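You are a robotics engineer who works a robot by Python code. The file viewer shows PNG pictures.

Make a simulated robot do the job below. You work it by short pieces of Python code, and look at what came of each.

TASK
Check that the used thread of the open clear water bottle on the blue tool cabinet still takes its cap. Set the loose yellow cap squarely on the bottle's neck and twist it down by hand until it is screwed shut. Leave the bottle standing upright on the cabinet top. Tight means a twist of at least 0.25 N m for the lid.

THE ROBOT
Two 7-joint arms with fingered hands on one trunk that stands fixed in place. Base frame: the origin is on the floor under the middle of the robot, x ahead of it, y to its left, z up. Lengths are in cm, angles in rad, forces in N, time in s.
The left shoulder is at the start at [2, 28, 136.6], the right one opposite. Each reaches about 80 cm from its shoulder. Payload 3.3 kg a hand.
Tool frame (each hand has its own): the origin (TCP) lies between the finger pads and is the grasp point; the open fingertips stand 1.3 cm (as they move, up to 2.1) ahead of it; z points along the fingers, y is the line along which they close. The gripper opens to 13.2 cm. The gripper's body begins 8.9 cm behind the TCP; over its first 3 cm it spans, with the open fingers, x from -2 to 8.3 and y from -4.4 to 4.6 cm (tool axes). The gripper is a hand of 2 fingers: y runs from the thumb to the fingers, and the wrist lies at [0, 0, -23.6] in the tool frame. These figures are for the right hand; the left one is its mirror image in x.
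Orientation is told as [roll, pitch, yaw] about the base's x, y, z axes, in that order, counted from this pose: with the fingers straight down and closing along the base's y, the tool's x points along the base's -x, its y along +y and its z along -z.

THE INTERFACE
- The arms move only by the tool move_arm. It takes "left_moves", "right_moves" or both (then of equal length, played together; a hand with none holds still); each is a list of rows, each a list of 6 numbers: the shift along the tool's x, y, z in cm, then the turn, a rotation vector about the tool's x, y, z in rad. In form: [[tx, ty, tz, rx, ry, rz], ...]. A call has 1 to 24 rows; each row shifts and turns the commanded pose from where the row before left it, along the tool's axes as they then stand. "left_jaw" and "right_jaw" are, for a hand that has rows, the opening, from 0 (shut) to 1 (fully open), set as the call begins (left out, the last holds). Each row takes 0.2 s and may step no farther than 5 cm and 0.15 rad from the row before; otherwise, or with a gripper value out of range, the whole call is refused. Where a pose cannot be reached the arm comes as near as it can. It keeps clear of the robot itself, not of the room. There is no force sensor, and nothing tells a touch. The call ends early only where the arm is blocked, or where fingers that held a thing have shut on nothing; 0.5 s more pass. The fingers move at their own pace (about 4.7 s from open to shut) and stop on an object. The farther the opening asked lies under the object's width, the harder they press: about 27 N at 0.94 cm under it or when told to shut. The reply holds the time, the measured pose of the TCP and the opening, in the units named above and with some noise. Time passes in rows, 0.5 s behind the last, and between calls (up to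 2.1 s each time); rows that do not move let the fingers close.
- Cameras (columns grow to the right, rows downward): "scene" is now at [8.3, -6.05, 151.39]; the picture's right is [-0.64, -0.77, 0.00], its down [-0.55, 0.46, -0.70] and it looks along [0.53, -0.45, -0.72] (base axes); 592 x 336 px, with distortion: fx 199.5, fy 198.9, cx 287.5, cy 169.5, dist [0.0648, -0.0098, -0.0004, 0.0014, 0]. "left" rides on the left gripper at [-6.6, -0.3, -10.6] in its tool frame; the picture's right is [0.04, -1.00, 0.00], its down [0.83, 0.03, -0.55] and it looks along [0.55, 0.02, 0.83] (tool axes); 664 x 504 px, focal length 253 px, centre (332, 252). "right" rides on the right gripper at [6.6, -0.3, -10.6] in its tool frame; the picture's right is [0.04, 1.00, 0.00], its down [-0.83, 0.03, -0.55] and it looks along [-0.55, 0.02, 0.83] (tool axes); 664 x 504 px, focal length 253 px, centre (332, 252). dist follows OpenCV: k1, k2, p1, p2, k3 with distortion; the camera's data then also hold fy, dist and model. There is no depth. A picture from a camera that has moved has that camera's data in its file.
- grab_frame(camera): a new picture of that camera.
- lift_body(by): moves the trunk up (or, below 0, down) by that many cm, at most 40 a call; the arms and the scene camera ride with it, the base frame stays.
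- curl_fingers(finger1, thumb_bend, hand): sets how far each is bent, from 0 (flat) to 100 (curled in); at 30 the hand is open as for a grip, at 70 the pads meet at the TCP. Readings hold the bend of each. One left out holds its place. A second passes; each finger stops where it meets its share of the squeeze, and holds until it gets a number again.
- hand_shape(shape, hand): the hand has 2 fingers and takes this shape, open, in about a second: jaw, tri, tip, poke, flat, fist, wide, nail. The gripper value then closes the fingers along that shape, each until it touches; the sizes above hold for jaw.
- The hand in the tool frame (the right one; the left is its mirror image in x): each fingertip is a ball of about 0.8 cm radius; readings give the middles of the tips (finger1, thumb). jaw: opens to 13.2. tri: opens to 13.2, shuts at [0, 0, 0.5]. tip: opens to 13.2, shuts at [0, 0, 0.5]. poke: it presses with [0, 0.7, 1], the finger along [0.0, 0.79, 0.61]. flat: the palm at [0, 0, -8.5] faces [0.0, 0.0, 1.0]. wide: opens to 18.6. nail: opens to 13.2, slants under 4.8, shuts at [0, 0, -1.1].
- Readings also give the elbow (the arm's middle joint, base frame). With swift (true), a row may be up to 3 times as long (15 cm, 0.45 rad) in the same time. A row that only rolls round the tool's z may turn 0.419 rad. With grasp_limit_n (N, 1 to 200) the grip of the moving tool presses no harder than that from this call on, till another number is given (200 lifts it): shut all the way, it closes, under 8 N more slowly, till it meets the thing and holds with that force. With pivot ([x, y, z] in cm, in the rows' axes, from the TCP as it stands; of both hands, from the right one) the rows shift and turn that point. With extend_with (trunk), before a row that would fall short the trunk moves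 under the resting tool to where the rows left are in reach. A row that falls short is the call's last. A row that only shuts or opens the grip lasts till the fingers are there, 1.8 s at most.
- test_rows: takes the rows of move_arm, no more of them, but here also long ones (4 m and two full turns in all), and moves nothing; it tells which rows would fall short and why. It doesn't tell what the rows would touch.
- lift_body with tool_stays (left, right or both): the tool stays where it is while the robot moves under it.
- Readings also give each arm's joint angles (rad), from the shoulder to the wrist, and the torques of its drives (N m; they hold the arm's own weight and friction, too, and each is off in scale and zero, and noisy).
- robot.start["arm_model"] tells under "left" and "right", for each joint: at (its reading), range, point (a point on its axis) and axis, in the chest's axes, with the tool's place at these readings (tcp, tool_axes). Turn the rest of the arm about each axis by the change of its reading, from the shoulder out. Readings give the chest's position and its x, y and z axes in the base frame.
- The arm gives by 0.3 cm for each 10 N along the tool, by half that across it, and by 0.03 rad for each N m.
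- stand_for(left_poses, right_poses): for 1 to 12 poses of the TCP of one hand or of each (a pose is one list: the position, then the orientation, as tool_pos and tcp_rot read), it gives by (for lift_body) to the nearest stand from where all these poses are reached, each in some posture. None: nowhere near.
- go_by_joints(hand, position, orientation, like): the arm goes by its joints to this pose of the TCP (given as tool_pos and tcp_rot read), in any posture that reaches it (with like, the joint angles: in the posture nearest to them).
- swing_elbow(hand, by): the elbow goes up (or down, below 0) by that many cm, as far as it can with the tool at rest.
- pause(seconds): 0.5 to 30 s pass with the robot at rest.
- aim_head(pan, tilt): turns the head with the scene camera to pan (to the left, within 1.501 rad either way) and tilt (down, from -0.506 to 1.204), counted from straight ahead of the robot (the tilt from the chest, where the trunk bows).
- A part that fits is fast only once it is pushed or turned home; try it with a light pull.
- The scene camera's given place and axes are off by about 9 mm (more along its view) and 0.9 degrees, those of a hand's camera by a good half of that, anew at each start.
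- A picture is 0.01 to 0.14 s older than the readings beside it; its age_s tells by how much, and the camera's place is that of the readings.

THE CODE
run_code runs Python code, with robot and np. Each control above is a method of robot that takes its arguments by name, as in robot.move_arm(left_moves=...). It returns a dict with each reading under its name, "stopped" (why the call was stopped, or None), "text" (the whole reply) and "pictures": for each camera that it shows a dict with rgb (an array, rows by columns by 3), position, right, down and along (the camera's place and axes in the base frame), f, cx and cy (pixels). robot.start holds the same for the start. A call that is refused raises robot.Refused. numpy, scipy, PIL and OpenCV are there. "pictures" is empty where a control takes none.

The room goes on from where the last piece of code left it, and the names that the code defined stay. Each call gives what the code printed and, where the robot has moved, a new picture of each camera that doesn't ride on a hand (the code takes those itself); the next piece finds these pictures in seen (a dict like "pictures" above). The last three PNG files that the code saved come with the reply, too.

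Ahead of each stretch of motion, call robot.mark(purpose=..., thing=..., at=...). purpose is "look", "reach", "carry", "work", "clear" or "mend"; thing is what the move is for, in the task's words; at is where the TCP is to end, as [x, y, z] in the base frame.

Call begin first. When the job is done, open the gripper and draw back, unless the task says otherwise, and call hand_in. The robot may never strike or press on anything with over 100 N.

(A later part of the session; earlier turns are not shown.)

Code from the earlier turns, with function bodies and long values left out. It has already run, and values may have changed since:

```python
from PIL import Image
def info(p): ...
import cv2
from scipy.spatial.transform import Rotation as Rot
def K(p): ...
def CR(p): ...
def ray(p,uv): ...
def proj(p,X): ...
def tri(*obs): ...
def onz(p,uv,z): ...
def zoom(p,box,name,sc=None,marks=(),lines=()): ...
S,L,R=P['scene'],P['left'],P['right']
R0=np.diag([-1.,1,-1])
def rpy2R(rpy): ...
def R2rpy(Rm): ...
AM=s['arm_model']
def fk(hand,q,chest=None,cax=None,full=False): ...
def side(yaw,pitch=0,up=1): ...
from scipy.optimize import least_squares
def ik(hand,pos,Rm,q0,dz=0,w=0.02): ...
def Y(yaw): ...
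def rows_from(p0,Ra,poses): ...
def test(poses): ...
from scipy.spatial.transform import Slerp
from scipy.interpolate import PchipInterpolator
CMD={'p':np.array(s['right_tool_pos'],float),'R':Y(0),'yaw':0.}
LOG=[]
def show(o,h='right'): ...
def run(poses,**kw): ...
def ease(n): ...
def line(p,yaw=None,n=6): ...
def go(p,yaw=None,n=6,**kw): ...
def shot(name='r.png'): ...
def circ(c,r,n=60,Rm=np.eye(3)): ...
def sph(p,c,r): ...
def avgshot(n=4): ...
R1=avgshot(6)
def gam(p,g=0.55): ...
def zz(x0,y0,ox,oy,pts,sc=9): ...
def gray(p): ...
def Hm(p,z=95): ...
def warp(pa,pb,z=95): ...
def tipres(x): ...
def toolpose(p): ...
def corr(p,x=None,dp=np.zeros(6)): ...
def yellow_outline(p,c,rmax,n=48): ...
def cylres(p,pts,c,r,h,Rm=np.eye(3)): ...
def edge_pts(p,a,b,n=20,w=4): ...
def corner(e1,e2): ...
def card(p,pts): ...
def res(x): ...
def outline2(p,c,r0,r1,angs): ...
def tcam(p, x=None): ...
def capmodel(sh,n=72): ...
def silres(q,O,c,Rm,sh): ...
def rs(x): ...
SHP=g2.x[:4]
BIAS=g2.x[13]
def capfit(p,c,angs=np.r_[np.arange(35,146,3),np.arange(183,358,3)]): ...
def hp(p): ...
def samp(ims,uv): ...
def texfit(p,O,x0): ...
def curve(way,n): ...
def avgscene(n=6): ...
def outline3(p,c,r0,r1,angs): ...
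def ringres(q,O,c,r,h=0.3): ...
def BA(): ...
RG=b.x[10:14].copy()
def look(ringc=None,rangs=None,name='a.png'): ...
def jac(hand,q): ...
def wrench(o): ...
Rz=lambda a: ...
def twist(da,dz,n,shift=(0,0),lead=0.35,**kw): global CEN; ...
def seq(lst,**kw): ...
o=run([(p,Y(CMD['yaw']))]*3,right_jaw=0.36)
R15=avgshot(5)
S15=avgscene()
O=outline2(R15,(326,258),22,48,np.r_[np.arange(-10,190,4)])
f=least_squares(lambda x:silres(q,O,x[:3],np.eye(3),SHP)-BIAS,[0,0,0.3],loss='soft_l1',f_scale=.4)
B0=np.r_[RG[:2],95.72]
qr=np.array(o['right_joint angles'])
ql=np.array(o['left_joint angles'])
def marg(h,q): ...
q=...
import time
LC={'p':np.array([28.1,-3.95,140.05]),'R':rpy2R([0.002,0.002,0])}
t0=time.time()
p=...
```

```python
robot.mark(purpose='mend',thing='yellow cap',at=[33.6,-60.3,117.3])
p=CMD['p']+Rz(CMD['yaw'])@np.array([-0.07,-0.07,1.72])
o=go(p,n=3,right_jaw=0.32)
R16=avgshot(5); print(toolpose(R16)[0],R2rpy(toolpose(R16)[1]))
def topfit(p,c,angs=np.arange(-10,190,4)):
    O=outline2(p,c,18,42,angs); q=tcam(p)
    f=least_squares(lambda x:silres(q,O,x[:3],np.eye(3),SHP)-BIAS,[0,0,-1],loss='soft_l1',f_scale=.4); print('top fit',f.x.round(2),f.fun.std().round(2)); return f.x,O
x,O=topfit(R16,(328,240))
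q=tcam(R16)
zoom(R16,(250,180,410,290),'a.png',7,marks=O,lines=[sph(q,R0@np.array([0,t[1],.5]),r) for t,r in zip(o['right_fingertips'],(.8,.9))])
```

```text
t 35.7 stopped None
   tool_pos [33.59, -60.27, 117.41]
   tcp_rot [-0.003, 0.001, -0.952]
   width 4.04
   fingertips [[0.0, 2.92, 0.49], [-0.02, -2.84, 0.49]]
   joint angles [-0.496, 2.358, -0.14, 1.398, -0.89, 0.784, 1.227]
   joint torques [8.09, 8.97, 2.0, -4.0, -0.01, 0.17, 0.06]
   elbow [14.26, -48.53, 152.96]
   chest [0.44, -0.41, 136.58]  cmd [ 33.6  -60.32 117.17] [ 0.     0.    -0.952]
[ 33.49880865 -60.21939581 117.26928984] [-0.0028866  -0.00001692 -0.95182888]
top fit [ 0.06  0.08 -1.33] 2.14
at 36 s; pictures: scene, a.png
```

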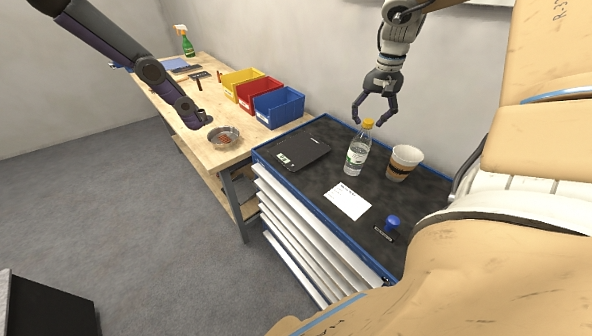

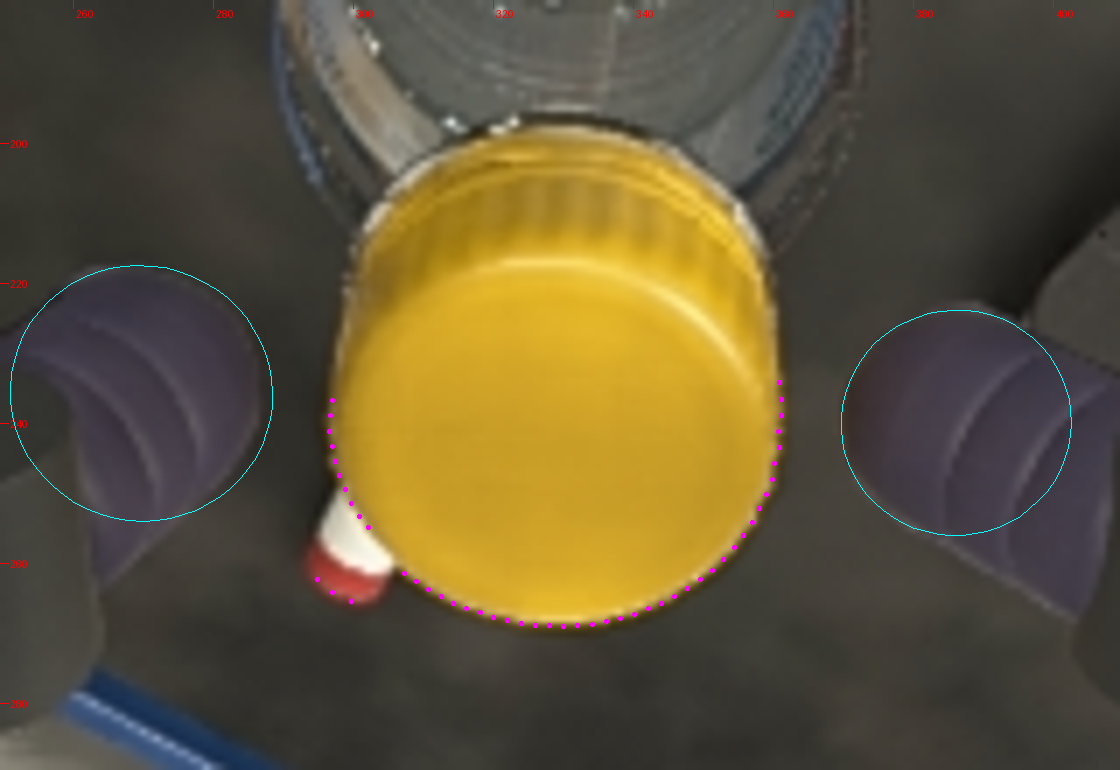

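```python
robot.mark(purpose='mend',thing='yellow cap',at=[33.6,-60.3,117.3])
p=CMD['p']+Rz(CMD['yaw'])@np.array([0.02,0,-0.03])
o=run([(p,Y(CMD['yaw']))]*5,right_jaw=0.0)
R17=avgshot(5); print(toolpose(R17)[0],R2rpy(toolpose(R17)[1]))
x,O=topfit(R17,(330,240),np.r_[np.arange(30,135,3),np.arange(185,205,3),np.arange(335,356,3)])
q=tcam(R17)
zoom(R17,(250,110,410,290),'a.png',5,marks=O)
S17=avgscene(); zoom(S17,(325,90,405,185),'b.png',10)
```

```text
t 37.4 stopped None
   tool_pos [33.61, -60.43, 117.27]
   tcp_rot [-0.003, 0.001, -0.952]
   width 2.56
   fingertips [[0.01, 2.08, 0.51], [0.08, -1.94, 0.37]]
   joint angles [-0.496, 2.356, -0.14, 1.4, -0.89, 0.782, 1.227]
   joint torques [8.6, 8.98, 2.05, -4.08, -0.05, 0.17, 0.06]
   elbow [14.23, -48.99, 153.13]
   chest [0.45, -0.43, 136.58]  cmd [ 33.61 -60.34 117.14] [ 0.     0.    -0.952]
[ 33.6369561  -60.33927311 117.17125754] [-0.00058631 -0.00021687 -0.95239388]
top fit [-0.15  0.18 -1.15] 0.26
at 37 s; pictures: scene, a.png, b.png
```

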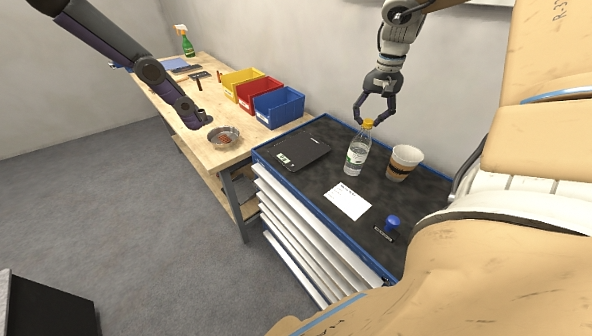

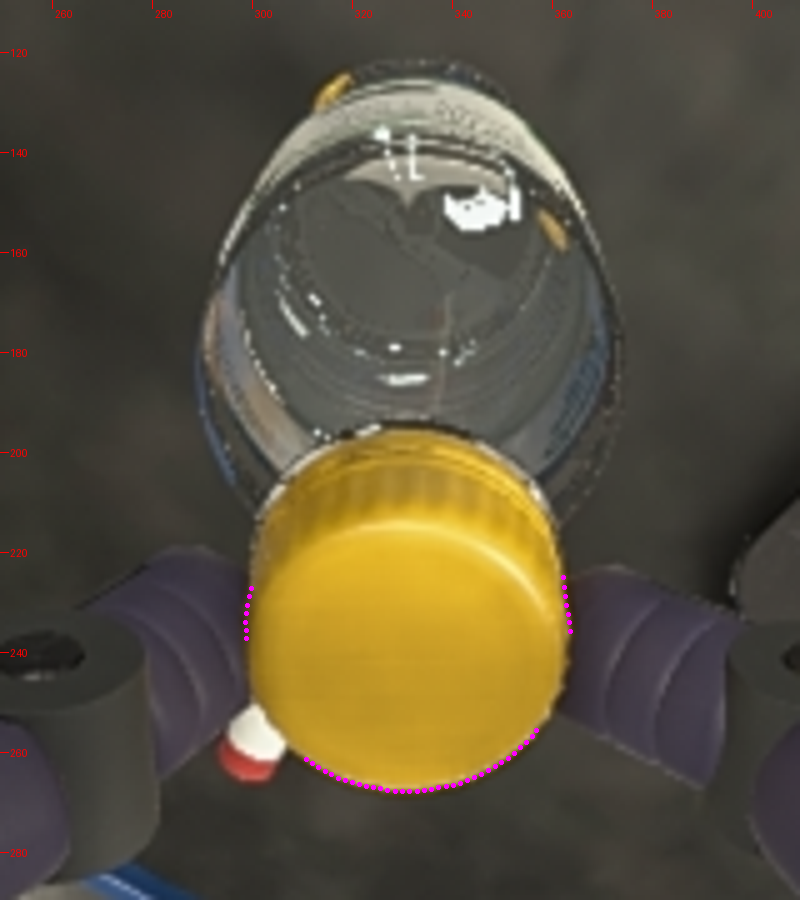

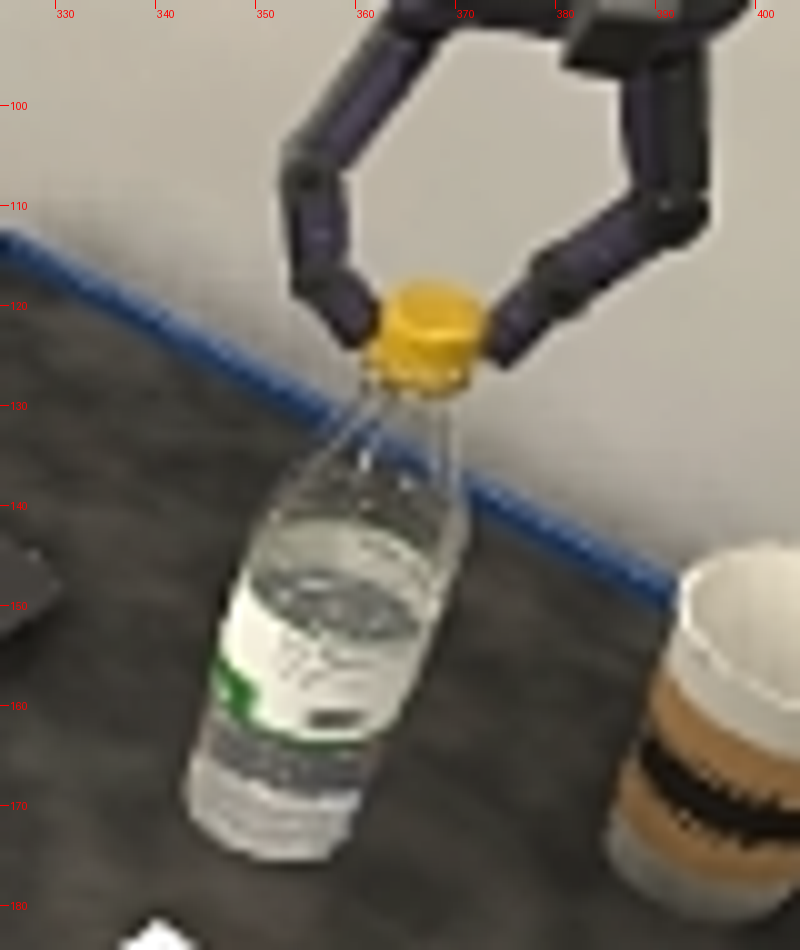

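```python
HOME=(CMD['p'].copy(),CMD['yaw'])
robot.mark(purpose='carry',thing='water bottle',at=[36,-28,122])
o=go(CMD['p']+[0,0,1.2],n=4); wrench(o)
R18=avgshot(5); print(toolpose(R18)[0],R2rpy(toolpose(R18)[1]))
TA=np.r_[np.arange(30,135,3),np.arange(185,205,3),np.arange(335,356,3)]
x,O=topfit(R18,(330,240),TA)
zoom(R18,(250,110,410,290),'a.png',5,marks=O)
S18=avgscene(); zoom(S18,(325,90,405,185),'b.png',10)
```

```text
t 38.6 stopped None
   tool_pos [33.62, -60.44, 118.62]
   tcp_rot [-0.003, 0.001, -0.952]
   width 2.56
   fingertips [[0.01, 2.08, 0.51], [0.08, -1.94, 0.37]]
   joint angles [-0.478, 2.379, -0.15, 1.388, -0.908, 0.815, 1.213]
   joint torques [9.18, 9.81, 2.33, -4.25, -0.02, 0.15, 0.05]
   elbow [14.06, -48.45, 153.63]
   chest [0.45, -0.45, 136.58]  cmd [ 33.61 -60.34 118.34] [ 0.     0.    -0.952]
   dtau [ 0.46  1.57  0.56 -0.56  0.01  0.02 -0.01] force on thing [0.2 0.4 3.4] moment [-0.08  0.08  0.01]
[ 33.60112111 -60.34347098 118.57600896] [-0.00250568 -0.00101847 -0.95128041]
top fit [-0.15  0.18 -1.19] 0.26
at 39 s; pictures: scene, a.png, b.png
```

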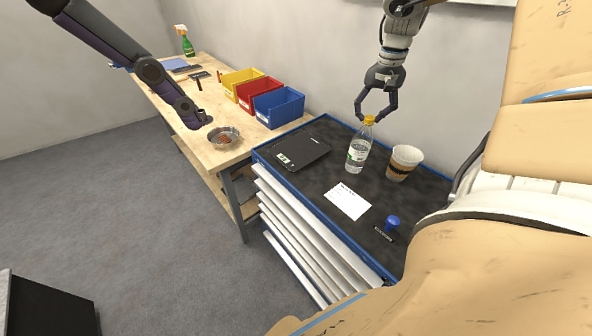

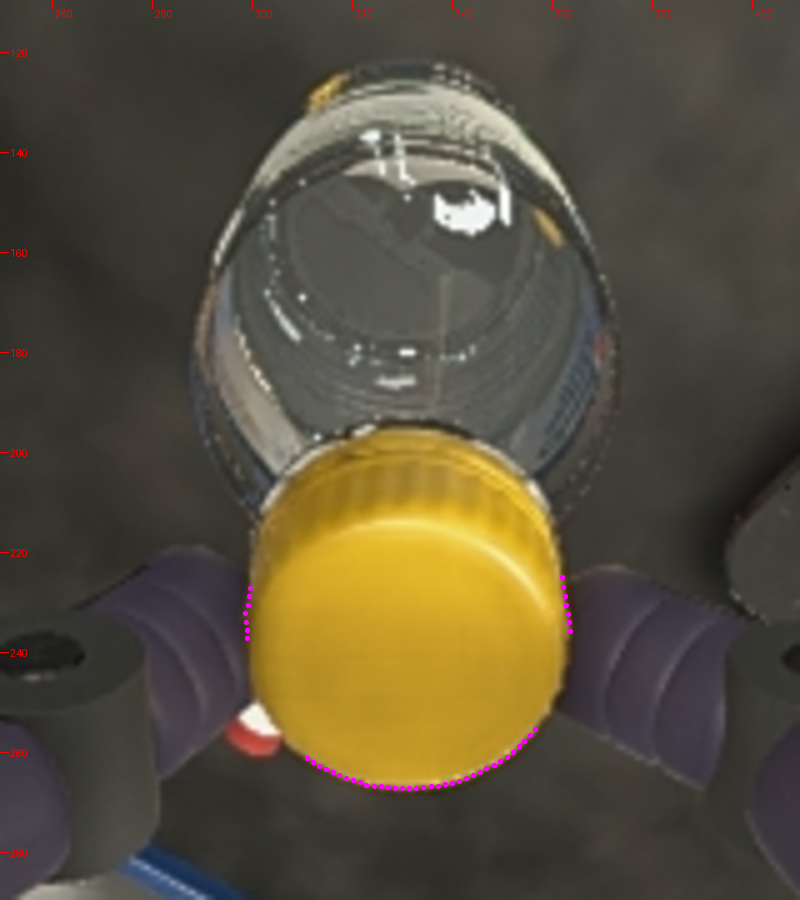

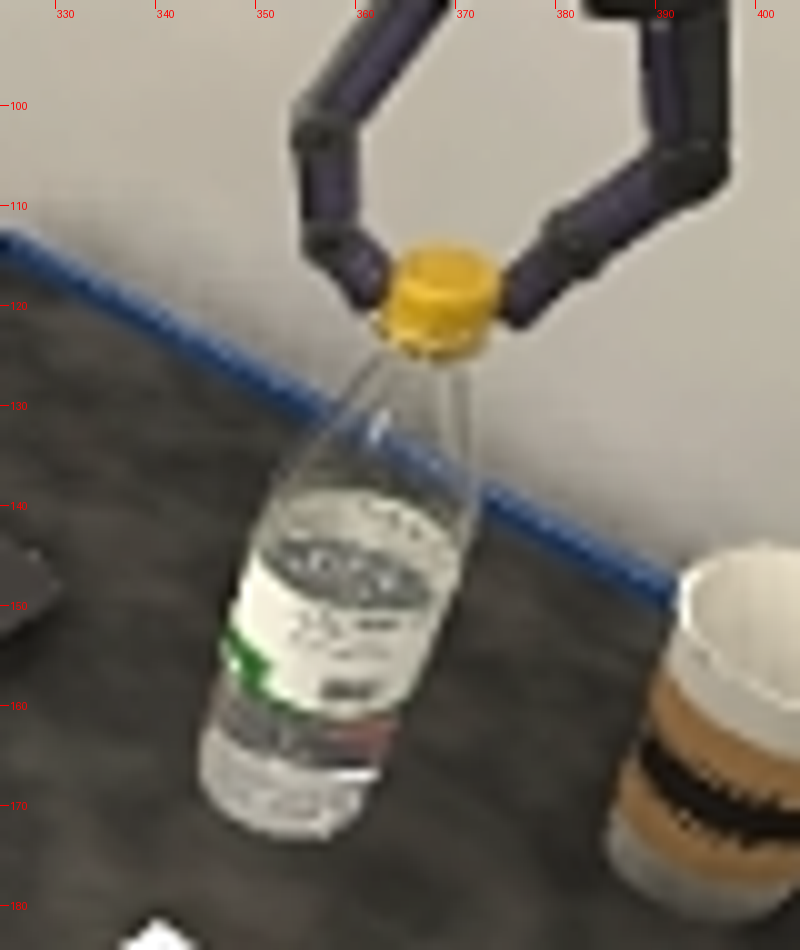

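```python
M=np.array([36,-28,122.]); RL=side(-1.3,0.12,-1); GL=M+[0,0,-12.3]
n=21
ps,yw=curve([(33.9,-57,121.2,-0.83),(34.6,-47,122,-0.5),(36,-28,122,0.1)],n)
pre=GL-7.5*RL[:,2]
W=np.array([LC['p'],[31,-7.5,124],pre-6*RL[:,2]+[0,0,2],pre]); d=np.r_[0,np.cumsum(np.linalg.norm(np.diff(W,axis=0),axis=1))]
u=ease(n); Q=PchipInterpolator(d/d[-1],W)(u); Rs=Slerp([0,1],Rot.from_matrix([LC['R'],RL]))(np.clip(u/0.95,0,1)).as_matrix()
pl=list(zip(Q,Rs))
rr=np.array(rows_from(CMD['p'],CMD['R'],ps)); rl=np.array(rows_from(LC['p'],LC['R'],pl))
for r_ in (rr,rl): print(np.linalg.norm(r_[:,:3],axis=1).max(),np.linalg.norm(r_[:,3:],axis=1).max())
t=robot.test_rows(right_moves=rr.tolist()+[[0]*6,[0]*6,[0,0,0,0,0,1.2]],left_moves=rl.tolist()+[[0,0,4,0,0,0],[0,0,4,0,0,0],[0]*6]); print(t['text'])
def showL(o):
    for k in ('tool_pos','tcp_rot','width','fingertips','joint angles','joint torques','elbow'): print('  L',k,o['left_'+k])
    print('  L cmd',LC['p'].round(2),R2rpy(LC['R']).round(3))
def both(ps,pl,**kw):
    a={}
    if ps: a['right_moves']=rows_from(CMD['p'],CMD['R'],ps)
    if pl: a['left_moves']=rows_from(LC['p'],LC['R'],pl)
    o=robot.move_arm(**a,**kw)
    if ps: CMD['p']=np.array(ps[-1][0],float);CMD['R']=ps[-1][1]
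    if pl: LC['p']=np.array(pl[-1][0],float);LC['R']=pl[-1][1]
    LOG.append((o,CMD['p'].copy(),CMD['R'].copy()));show(o);showL(o);return o
def avgl(n=4):
    ps=[robot.grab_frame(camera='left')['pictures']['left'] for i in range(n)]
    p=dict(ps[0]); p['rgb']=np.mean([q['rgb'] for q in ps],0).round().astype(np.uint8); return p
if 'every row is in reach' in t['text'] and np.linalg.norm(rl[:,3:],axis=1).max()<0.15:
    robot.mark(purpose='carry',thing='water bottle',at=[36,-28,122])
    o=both(ps,pl,left_jaw=0.75); CMD['yaw']=yw
    R19=avgshot(4);L19=avgl(); Image.fromarray(R19['rgb']).save('r.png'); Image.fromarray(L19['rgb']).save('l.png')
    x,O=topfit(R19,(330,240),TA)
```

```text
2.0931486951689973 0.06748289693441929
2.333863140370823 0.14341517522752326
every row is in reach
left fingertips at the last pose, as now bent (base frame): [[29.1, -30.8, 109.7], [43.4, -26.8, 109.8]]
right fingertips at the last pose, as now bent (base frame): [[37.9, -27.0, 121.6], [34.3, -28.9, 121.7]]
t 43.9 stopped None
   tool_pos [35.97, -28.04, 122.01]
   tcp_rot [0.0, 0.001, 0.097]
   width 2.56
   fingertips [[0.01, 2.08, 0.51], [0.08, -1.94, 0.37]]
   joint angles [-0.707, 2.553, 0.972, 1.939, -1.265, 0.618, 1.133]
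   joint torques [10.53, 1.69, 4.18, -3.39, 0.08, 0.09, 0.06]
   elbow [19.82, -42.2, 154.91]
   chest [0.58, -0.17, 136.46]  cmd [ 36. -28. 122.] [0.  0.  0.1]
  L tool_pos [33.86, -20.57, 110.77]
  L tcp_rot [0.002, 1.448, 1.842]
  L width 9.61
  L fingertips [[-0.03, 5.69, 0.46], [-0.02, -5.79, 0.46]]
  L joint angles [1.176, 0.028, -2.091, 1.593, 0.515, -0.288, -0.394]
  L joint torques [11.24, -2.03, 5.54, 1.89, 1.3, 0.38, -0.01]
  L elbow [28.66, 26.44, 123.94]
  L cmd [ 34.01 -20.83 110.6 ] [-0.     1.451  1.842]
top fit [-0.19  0.16 -1.11] 0.25
at 44 s; pictures: scene, r.png, l.png
```

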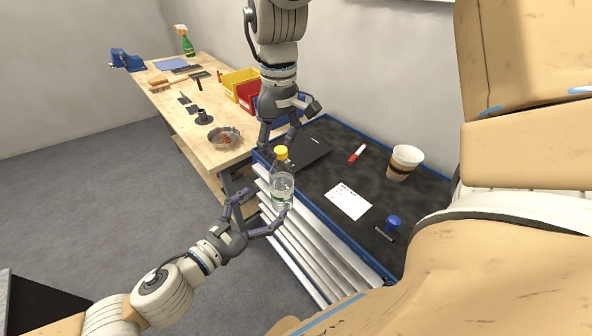

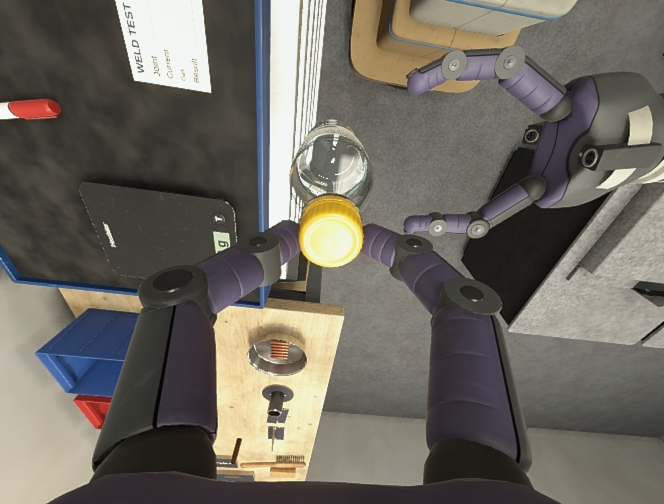

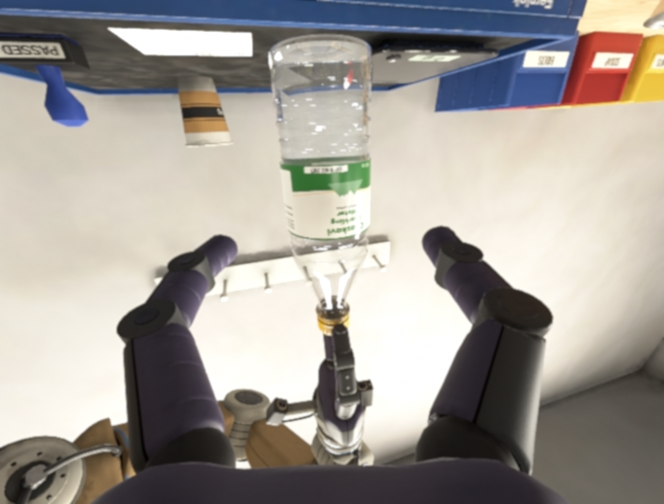

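```python
Rl=rpy2R(o['left_tcp_rot']);plm=np.array(o['left_tool_pos'])
tipsL=[plm+Rl@np.array(t) for t in o['left_fingertips']]
pt,Rt=toolpose(R19); print(pt); axis=pt+Rt@R0@np.array([-0.17,0.17,0]); print('axis',axis,'in left tool',Rl.T@(np.r_[axis[:2],109.7]-plm), 'left cam in tool',Rl.T@(np.array(L19['position'])-plm))
zb=pt[2]-21.45
zoom(L19,(195,20,475,350),'a.png',3,lines=[sph(L19,t,r) for t,r in zip(tipsL,(.8,.9))]+[proj(L19,circ(np.r_[axis[:2],zb+h],r)) for h,r in ((0.8,3.1),(6,3.15),(11,3.15),(20,1.6))])
q=corr(R19)
zoom(R19,(280,50,480,270),'b.png',5,lines=[sph(q,t,r) for t,r in zip(tipsL,(.8,.9))]+[proj(q,circ(np.r_[axis[:2],zb+h],r)) for h,r in ((0.8,3.1),(11,3.15))])
```

```text
[ 35.85937796 -27.94693509 121.96542412]
axis [ 35.67370691 -27.79420591 121.96518591] in left tool [-0.14989377  0.17284519  7.52138552] left cam in tool [ -6.71169227  -0.27247648 -10.54162907]
at 44 s; pictures: a.png, b.png
```

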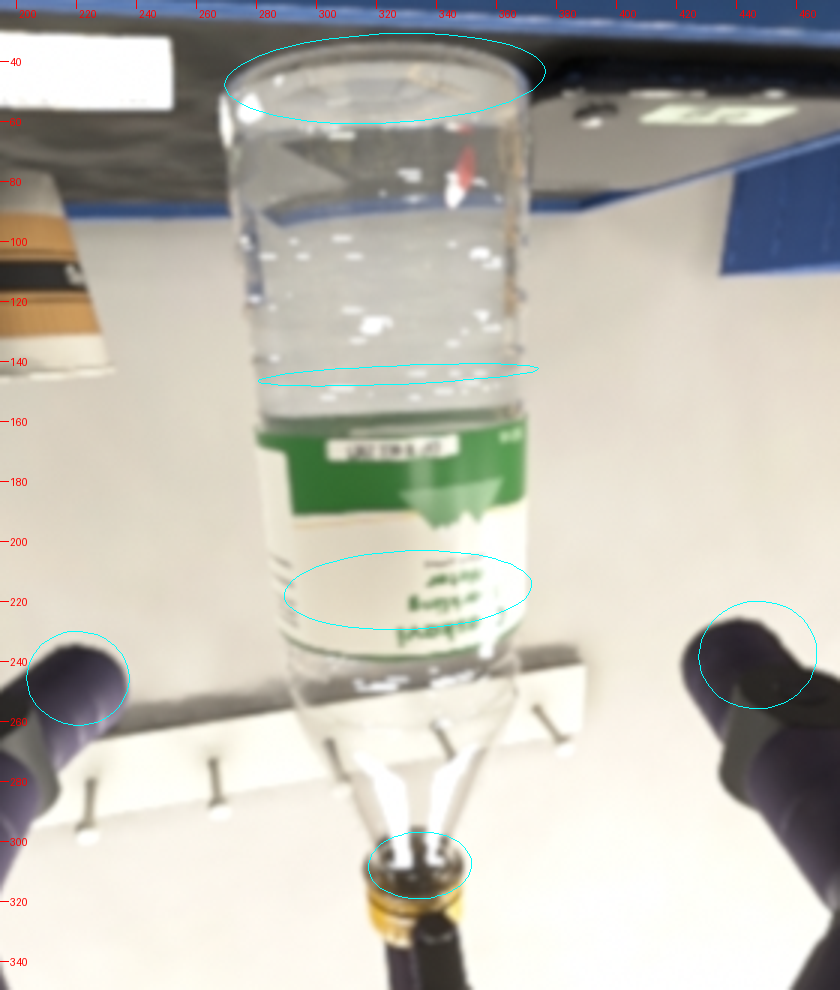

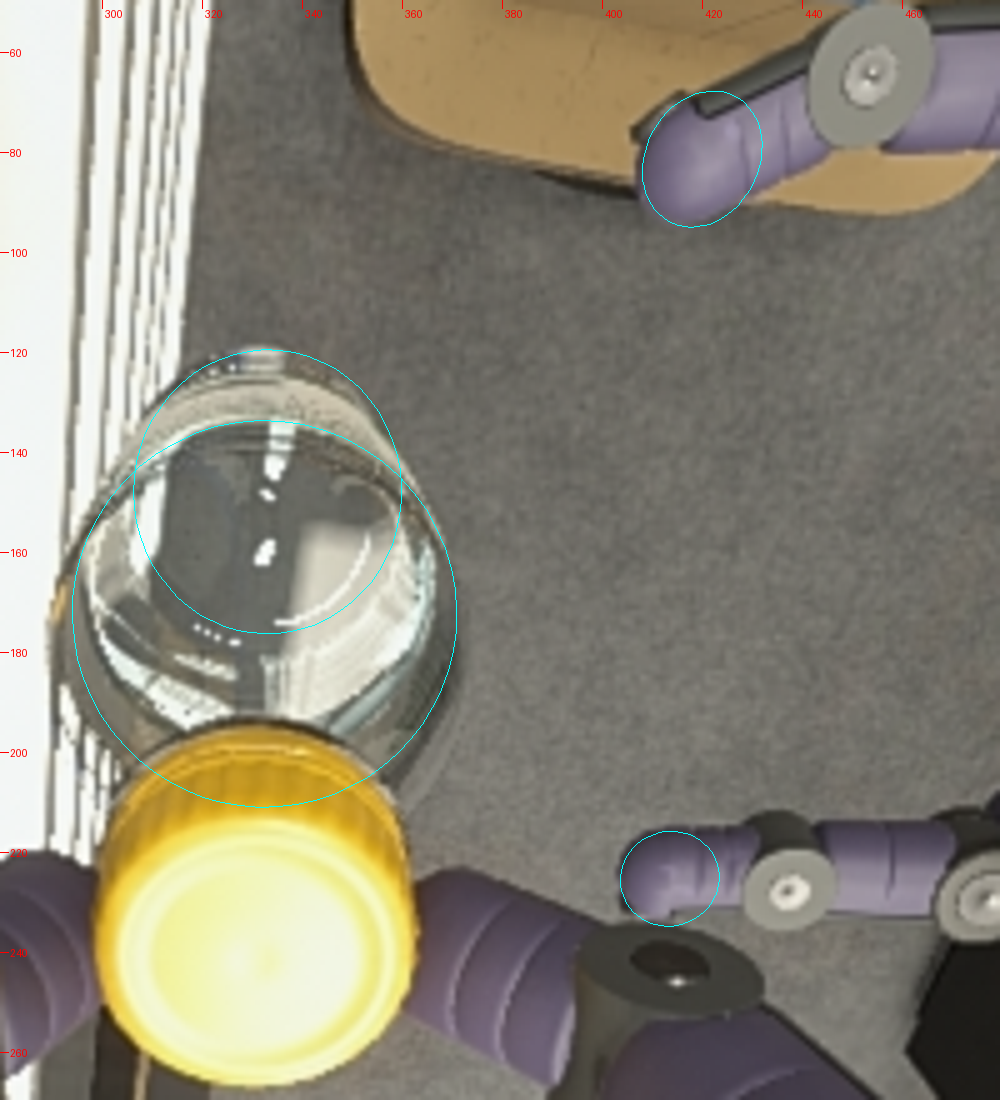

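```python
tgt=LC['p']+RL@np.array([0.5,0.07,7.15])
robot.mark(purpose='reach',thing='water bottle',at=tgt.round(1).tolist())
pl=[(LC['p']+(tgt-LC['p'])*u,RL) for u in ease(6)]
o=both(None,pl,left_jaw=0.62)
Ra_=avgshot(3); q=corr(Ra_)
Rl=rpy2R(o['left_tcp_rot']);plm=np.array(o['left_tool_pos']); e=Rl.T@(np.r_[axis[:2],plm[2]]-plm); print('axis in left tool',e)
if o['stopped'] is None and abs(e[1])<0.45 and -0.2<e[2]<0.7:
    o=both(None,[(tgt,RL)]*5,left_jaw=0.39)
R20=avgshot(4);L20=avgl(); Image.fromarray(R20['rgb']).save('r.png'); Image.fromarray(L20['rgb']).save('l.png')
x,O=topfit(R20,(330,240),TA)
```

```text
t 45.5 stopped None
   tool_pos [35.98, -28.07, 122.01]
   tcp_rot [0.0, 0.001, 0.097]
   width 2.56
   fingertips [[0.01, 2.08, 0.51], [0.08, -1.94, 0.37]]
   joint angles [-0.707, 2.555, 0.972, 1.937, -1.265, 0.618, 1.133]
   joint torques [10.84, 2.45, 4.23, -3.59, 0.02, 0.13, 0.06]
   elbow [19.82, -42.2, 154.91]
   chest [0.46, -0.29, 136.38]  cmd [ 36. -28. 122.] [0.  0.  0.1]
  L tool_pos [35.86, -27.7, 110.29]
  L tcp_rot [0.002, 1.449, 1.842]
  L width 8.07
  L fingertips [[0.0, 4.77, 0.52], [0.0, -4.9, 0.48]]
  L joint angles [1.134, -0.204, -2.039, 1.239, 0.421, -0.197, -0.274]
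  L joint torques [11.0, -3.64, 5.53, 1.7, 1.32, 0.17, 0.01]
  L elbow [26.69, 19.96, 123.49]
  L cmd [ 35.86 -27.74 110.24] [-0.     1.451  1.842]
axis in left tool [0.00496385 0.20463934 0.040963  ]
t 47.3 stopped None
   tool_pos [35.98, -28.05, 122.02]
   tcp_rot [0.0, 0.0, 0.099]
   width 2.55
   fingertips [[0.01, 2.08, 0.51], [0.08, -1.94, 0.37]]
   joint angles [-0.707, 2.553, 0.972, 1.937, -1.265, 0.618, 1.131]
   joint torques [10.59, 2.22, 4.02, -3.53, -0.04, 0.07, 0.1]
   elbow [19.82, -42.2, 154.91]
   chest [0.46, -0.27, 136.38]  cmd [ 36. -28. 122.] [0.  0.  0.1]
  L tool_pos [35.86, -27.67, 110.29]
  L tcp_rot [0.004, 1.448, 1.844]
  L width 5.57
  L fingertips [[0.07, 3.56, 0.48], [0.01, -3.62, 0.39]]
  L joint angles [1.136, -0.202, -2.039, 1.241, 0.419, -0.199, -0.274]
  L joint torques [11.17, -3.77, 5.38, 1.57, 1.45, 0.25, -0.03]
  L elbow [26.69, 19.96, 123.49]
  L cmd [ 35.86 -27.74 110.24] [-0.     1.451  1.842]
top fit [-0.2   0.16 -1.1 ] 0.23
at 47 s; pictures: scene, r.png, l.png
```

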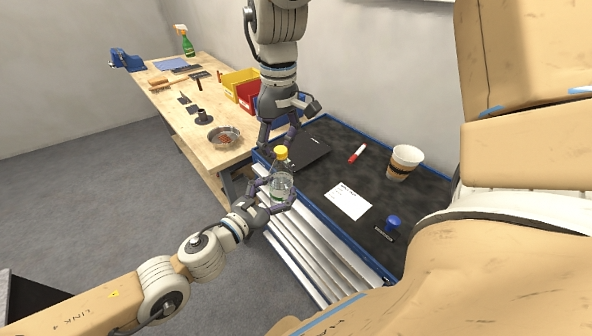

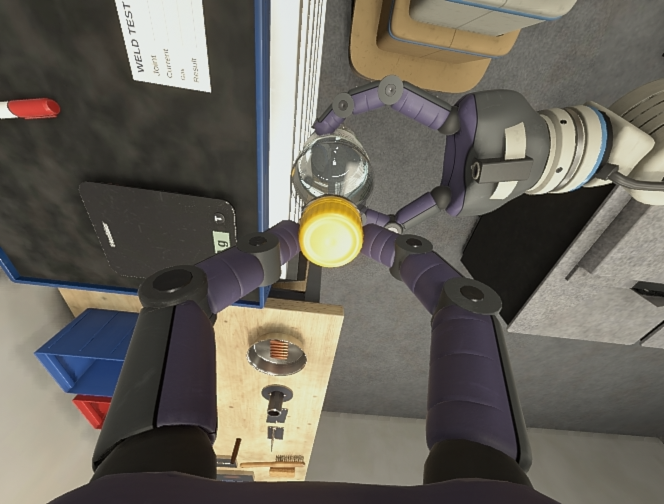

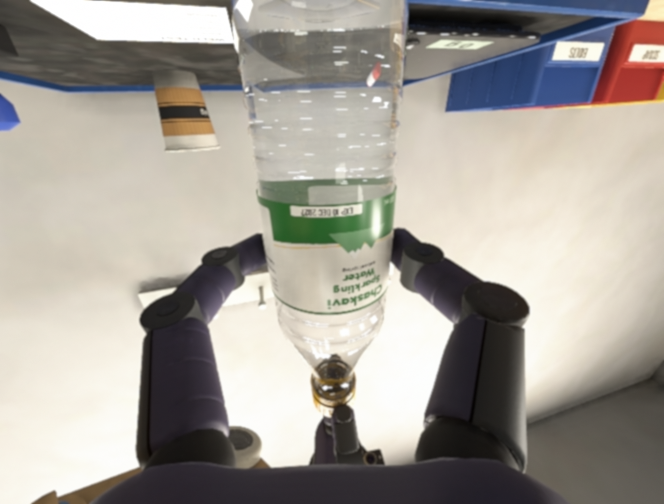

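```python
OFF=np.array([-0.1,0.16,0]); CEN=CMD['p']+Rz(CMD['yaw'])@OFF
TB=np.mean([l[0]['right_joint torques'] for l in LOG[-2:]],0); TB[6]=0.058
TLB=np.mean([l[0]['left_joint torques'] for l in LOG[-2:]],0)
def tw2(da,n,**kw):
    y0=CMD['yaw'];z0=CMD['p'][2];ps=[]
    for u in np.arange(1,n+1)/n:
        y=y0-da*u;p=CEN-Rz(y)@OFF;p[2]=z0-0.05*da*u;ps.append((p,Y(y)))
    o=both(ps,[(LC['p'],LC['R'])]*n,**kw);CMD['yaw']=y0-da
    print('   twist by drive',round(o['right_joint torques'][6]-0.058,2),' by give',round((o['right_tcp_rot'][2]-CMD['yaw']+0.002)/0.03,2)); return o
def label_shift(La,Lb):
    a=gray(La)[195:255,285:385]; r_=cv2.matchTemplate(gray(Lb),a,cv2.TM_CCOEFF_NORMED); _,m,_,loc=cv2.minMaxLoc(r_); return loc[0]-285,loc[1]-195,round(m,2)
def look2():
    r_=avgshot(4);l_=avgl(); print('cam yaw',R2rpy(toolpose(r_)[1]).round(4),'label shift px',label_shift(L20,l_)); topfit(r_,(330,240),TA)
    zoom(r_,(250,110,410,290),'a.png',5); zoom(l_,(220,160,440,440),'b.png',3); return r_,l_
robot.mark(purpose='work',thing='yellow cap',at=[36,-28,122])
o=tw2(0.27,3,left_jaw=0.36)
R21,L21=look2()
```

```text
t 48.4 stopped None
   tool_pos [36.01, -27.99, 122.11]
   tcp_rot [0.004, 0.003, -0.167]
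   width 2.55
   fingertips [[0.01, 2.08, 0.51], [0.08, -1.94, 0.37]]
   joint angles [-0.716, 2.548, 0.986, 1.932, -1.279, 0.62, 1.391]
   joint torques [10.84, 1.5, 4.04, -3.81, -0.11, 0.03, 0.31]
   elbow [20.18, -42.33, 154.92]
   chest [0.46, -0.27, 136.38]  cmd [ 35.96 -28.03 121.99] [ 0.    0.   -0.17]
  L tool_pos [35.84, -27.67, 110.32]
  L tcp_rot [0.005, 1.448, 1.835]
  L width 5.47
  L fingertips [[-0.03, 3.58, 0.4], [0.01, -3.46, 0.33]]
  L joint angles [1.138, -0.202, -2.039, 1.239, 0.417, -0.187, -0.271]
  L joint torques [11.14, -2.76, 4.99, 1.23, 1.25, 0.04, 0.01]
  L elbow [26.69, 19.96, 123.49]
  L cmd [ 35.86 -27.74 110.24] [-0.     1.451  1.842]
   twist by drive 0.25  by give 0.17
cam yaw [ 0.0056  0.0024 -0.1677] label shift px (0, 2, 0.94)
top fit [-0.22  0.17 -1.16] 0.24
at 48 s; pictures: scene, a.png, b.png
```

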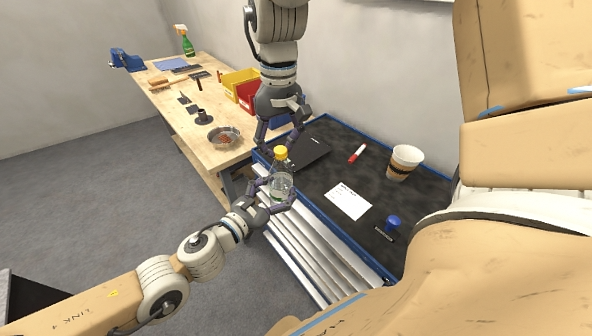

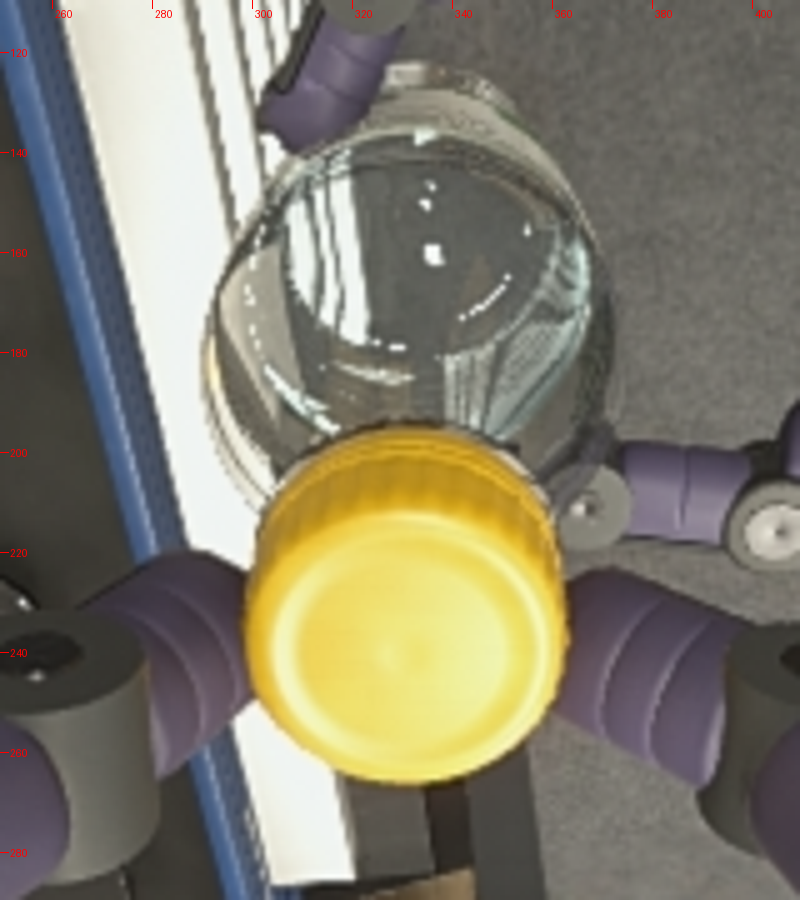

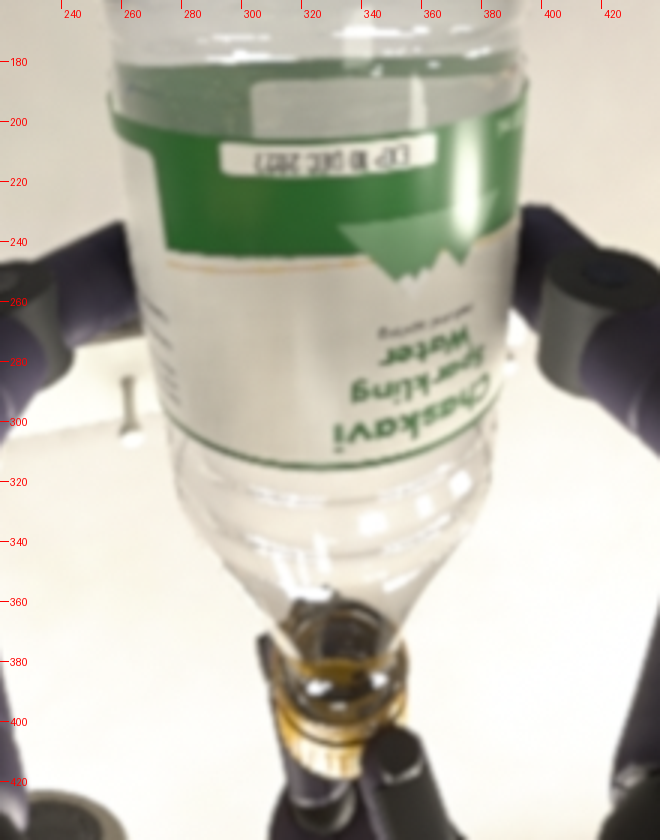

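```python
robot.mark(purpose='work',thing='yellow cap',at=[36,-28,122])
o=tw2(0.36,3)
R22,L22=look2()
```

```text
t 49.5 stopped None
   tool_pos [35.97, -27.97, 122.02]
   tcp_rot [-0.001, 0.003, -0.527]
   width 2.56
   fingertips [[0.01, 2.08, 0.51], [0.08, -1.94, 0.37]]
   joint angles [-0.709, 2.552, 0.972, 1.939, -1.265, 0.62, 1.759]
   joint torques [10.82, 1.55, 3.4, -3.5, -0.36, 0.03, 0.38]
   elbow [19.98, -42.39, 154.73]
   chest [0.45, -0.25, 136.42]  cmd [ 35.89 -28.04 121.97] [ 0.    0.   -0.53]
  L tool_pos [35.82, -27.67, 110.27]
  L tcp_rot [0.008, 1.448, 1.836]
  L width 5.44
  L fingertips [[-0.03, 3.58, 0.4], [0.01, -3.46, 0.33]]
  L joint angles [1.138, -0.202, -2.039, 1.234, 0.417, -0.182, -0.271]
  L joint torques [11.14, -3.85, 5.68, 1.13, 1.68, -0.11, 0.01]
  L elbow [26.69, 19.96, 123.49]
  L cmd [ 35.86 -27.74 110.24] [-0.     1.451  1.842]
   twist by drive 0.32  by give 0.17
cam yaw [ 0.0009  0.0033 -0.5295] label shift px (1, 5, 0.87)
top fit [-0.16  0.14 -1.17] 0.43
at 49 s; pictures: scene, a.png, b.png
```

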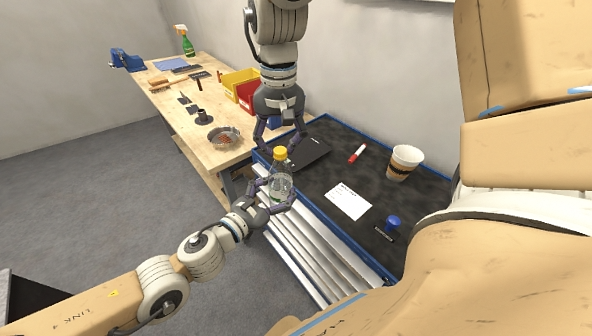

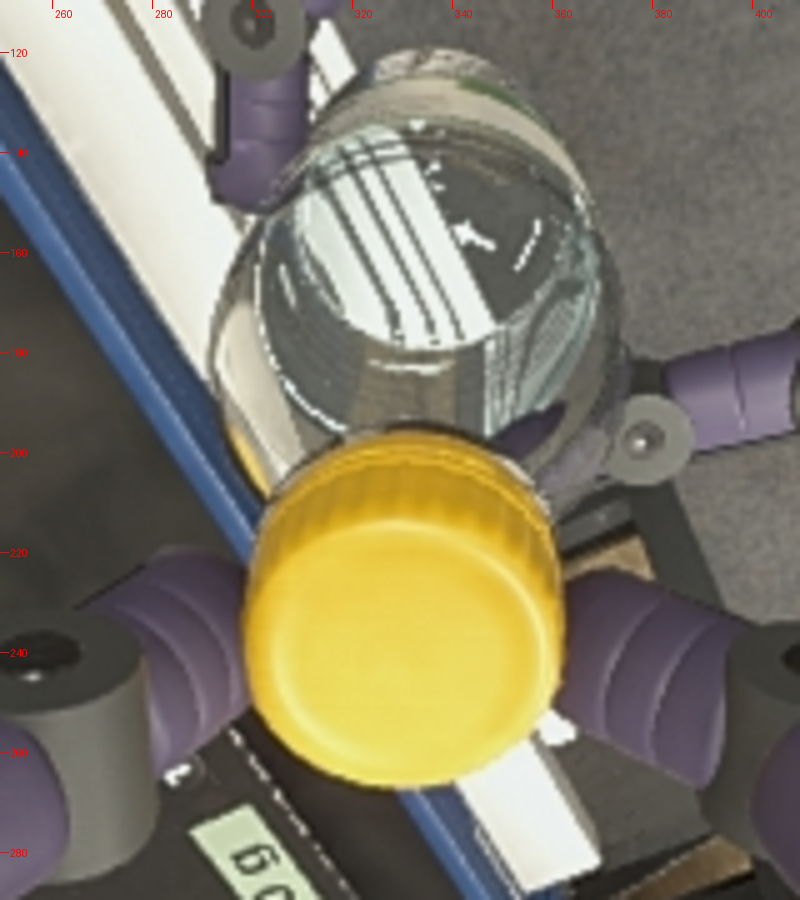

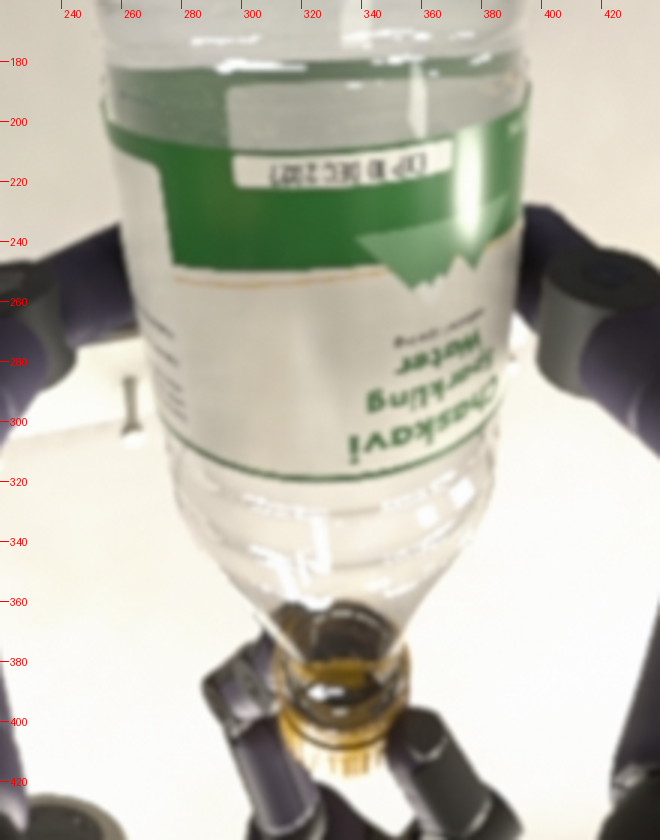

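```python
robot.mark(purpose='work',thing='yellow cap',at=[36,-28,122])
def tw3(steps,**kw):
    y0=CMD['yaw'];z0=CMD['p'][2];ps=[]
    for a in steps:
        y=y0-a;p=CEN-Rz(y)@OFF;p[2]=z0-0.05*a;ps.append((p,Y(y)))
    o=both(ps,[(LC['p'],LC['R'])]*len(steps),**kw);CMD['yaw']=y0-steps[-1]
    print('   twist by drive',round(o['right_joint torques'][6]-0.058,2),' by give',round((o['right_tcp_rot'][2]-CMD['yaw']+0.002)/0.03,2)); return o
o=tw3([0.0,0.03,0.11,0.19,0.26],left_jaw=0.0)
R23,L23=look2()
```

```text
t 51.4 stopped stopped in row 5 (right hand): the held thing left the tool; the commanded pose is now the measured one
   tool_pos [35.8, -28.06, 121.91]
   tcp_rot [0.0, -0.004, -0.791]
   width 0.51
   fingertips [[0.03, 0.72, 0.4], [-0.02, -1.02, 0.43]]
   joint angles [-0.712, 2.546, 0.988, 1.948, -1.279, 0.611, 2.026]
   joint torques [9.18, 2.1, 3.59, -2.86, 0.2, 0.25, 0.02]
   elbow [19.58, -42.36, 154.95]
   chest [0.46, -0.26, 136.42]  cmd [ 35.84 -28.03 121.96] [ 0.    0.   -0.79]
  L tool_pos [36.01, -27.59, 110.26]
  L tcp_rot [-0.005, 1.45, 1.837]
  L width 5.33
  L fingertips [[-0.03, 3.58, 0.4], [0.03, -3.44, 0.41]]
  L joint angles [1.131, -0.202, -2.04, 1.237, 0.424, -0.197, -0.278]
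  L joint torques [11.8, -5.05, 6.98, 1.66, 2.31, 0.49, 0.04]
  L elbow [26.81, 19.84, 123.49]
  L cmd [ 35.86 -27.74 110.24] [-0.     1.451  1.842]
   twist by drive -0.04  by give 0.03
cam yaw [ 0.0021 -0.0059 -0.7933] label shift px (-261, 28, 0.69)
top fit [-0.11  0.42 -1.  ] 0.0
at 51 s; pictures: scene, a.png, b.png
```

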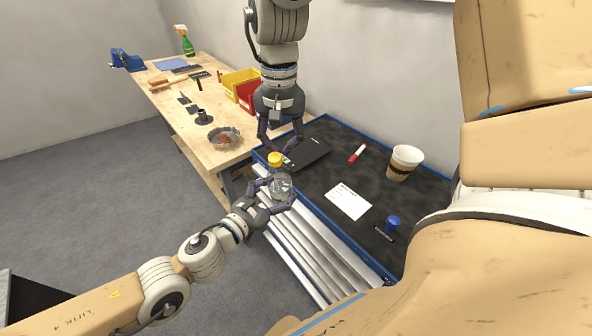

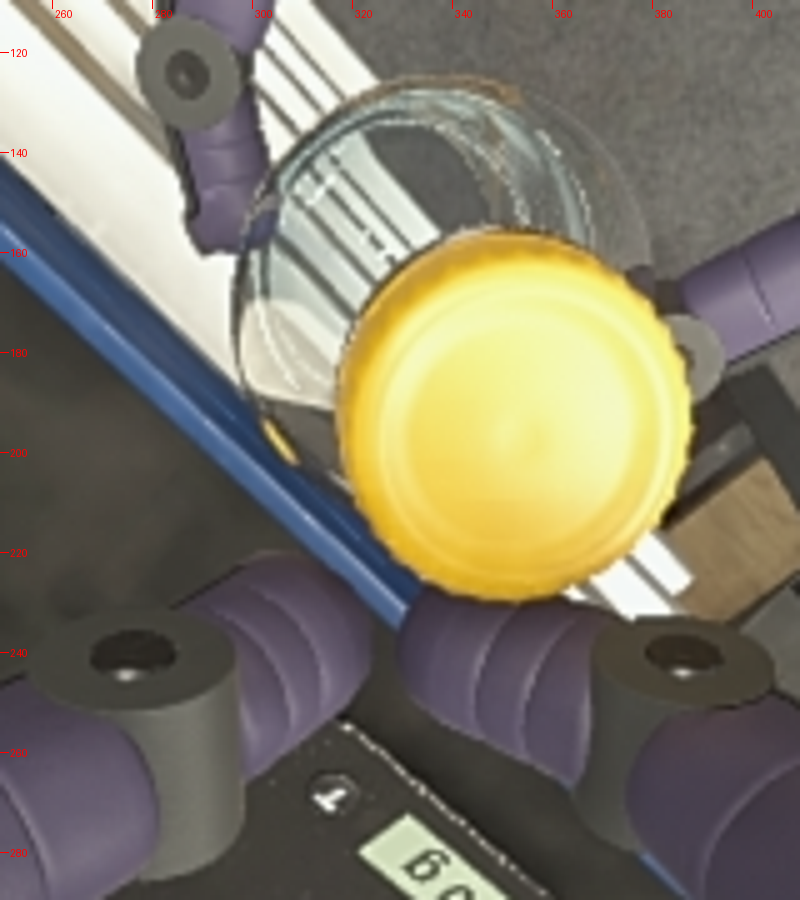

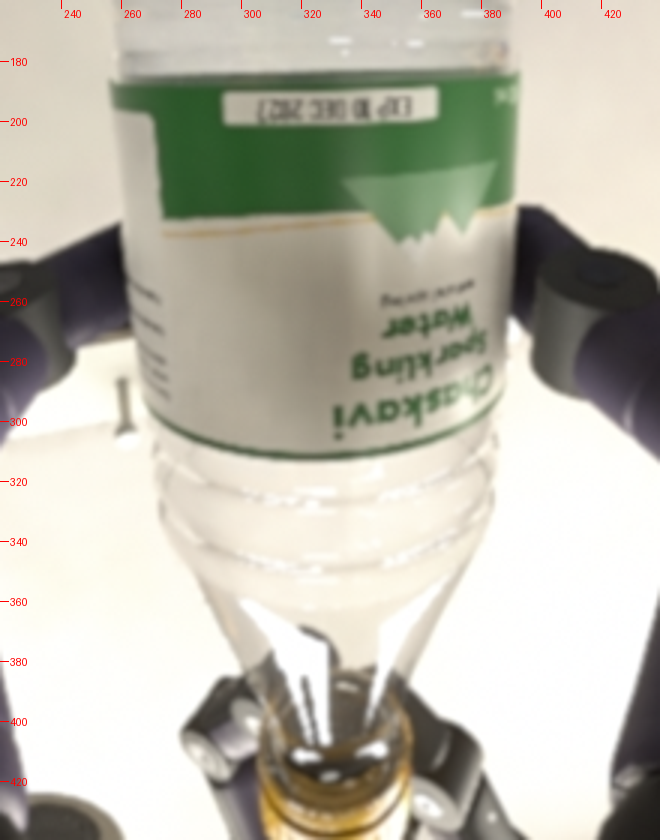

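```python
R24=avgshot(4); L24=avgl(); Image.fromarray(L24['rgb']).save('l.png'); Image.fromarray(R24['rgb']).save('r.png')
def bottle_pose(p,c,o,angs_=np.arange(0,360,5),r1=46):
    O=outline2(p,c,15,r1,angs_); q=corr(p)
    Rl=rpy2R(o['left_tcp_rot']); piv=np.array(o['left_tool_pos'])+Rl@np.array([0,0.1,0.1])
    def Rof(cb):
        a=(cb-piv)/np.linalg.norm(cb-piv); return Rot.align_vectors([a],[[0,0,1]])[0].as_matrix()
    oo,d=ray(q,c); x0=oo+d*(121.8-oo[2])/d[2]-[0,0,1.2]
    f=least_squares(lambda x:silres(q,O,x,Rof(x),SHP)-BIAS,x0,loss='soft_l1',f_scale=.4)
    a=f.x-piv; al=Rl.T@a; vl=Rl.T@[0,0,1]
    print('cap base',f.x.round(2),'rms',f.fun.std().round(2),'len',np.linalg.norm(a).round(2),'in left tool',al.round(2),'tilt about left y',np.degrees(np.arctan2(al[2],al[0])-np.arctan2(vl[2],vl[0])).round(1),'side',np.degrees(np.arctan2(al[1],al[0])).round(1))
    return f.x,O
cb,O=bottle_pose(R24,(352,193),o,np.arange(-45,170,5))
# joint wrench estimate of the two twist steps from both arms
def est(o,base):
    Jr=jac('right',o['right_joint angles']);Jl=jac('left',o['left_joint angles'])
    d=(np.array(o['right_tool_pos'])-o['left_tool_pos'])/100; X=np.eye(6); X[3:,:3]=np.cross(np.eye(3),d)
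    A=np.vstack([Jr.T,-Jl.T@X]); y=np.r_[np.array(o['right_joint torques'])-TB,np.array(o['left_joint torques'])-TLB]
    sg=np.array([.4,.4,.25,.25,.07,.07,.035]*2); out=[]
    for drop in (False,True):
        s_=sg.copy()
        if drop: s_[6]=10
        w=np.linalg.lstsq(A/s_[:,None],y/s_,rcond=None)[0]; sd=np.sqrt(np.diag(np.linalg.inv((A/s_[:,None]).T@(A/s_[:,None])))); out.append((w.round(2),sd[5].round(3)))
    return out
for l in LOG[-3:]: print(est(l[0],None))
print([l[0]['right_joint torques'][6] for l in LOG])
```

```text
cap base [ 34.89 -25.71 120.96] rms 1.33 len 10.95 in left tool [10.37  0.47 -3.49] tilt about left y -11.7 side 2.6
[(array([ 0.32, -0.5 ,  1.16,  0.13,  0.02, -0.24]), np.float64(0.033)), (array([ 0.17, -0.69,  1.2 ,  0.13,  0.03, -0.15]), np.float64(0.1))]
[(array([ 0.05, -0.62, -0.57, -0.03,  0.02, -0.33]), np.float64(0.033)), (array([ 0.1 , -0.55, -0.58, -0.03,  0.02, -0.36]), np.float64(0.099))]
[(array([-0.37,  0.84, -3.45,  0.  , -0.02,  0.05]), np.float64(0.033)), (array([-0.49,  0.69, -3.43, -0.  , -0.02,  0.13]), np.float64(0.1))]
[0.04, 0.11, 0.0, 0.03, 0.12, 0.03, 0.06, 0.03, 0.11, 0.12, 0.25, 0.0, 0.03, 0.03, 0.05, 0.06, 0.06, 0.05, 0.06, 0.06, 0.1, 0.31, 0.38, 0.02]
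at 51 s; pictures: l.png, r.png
```

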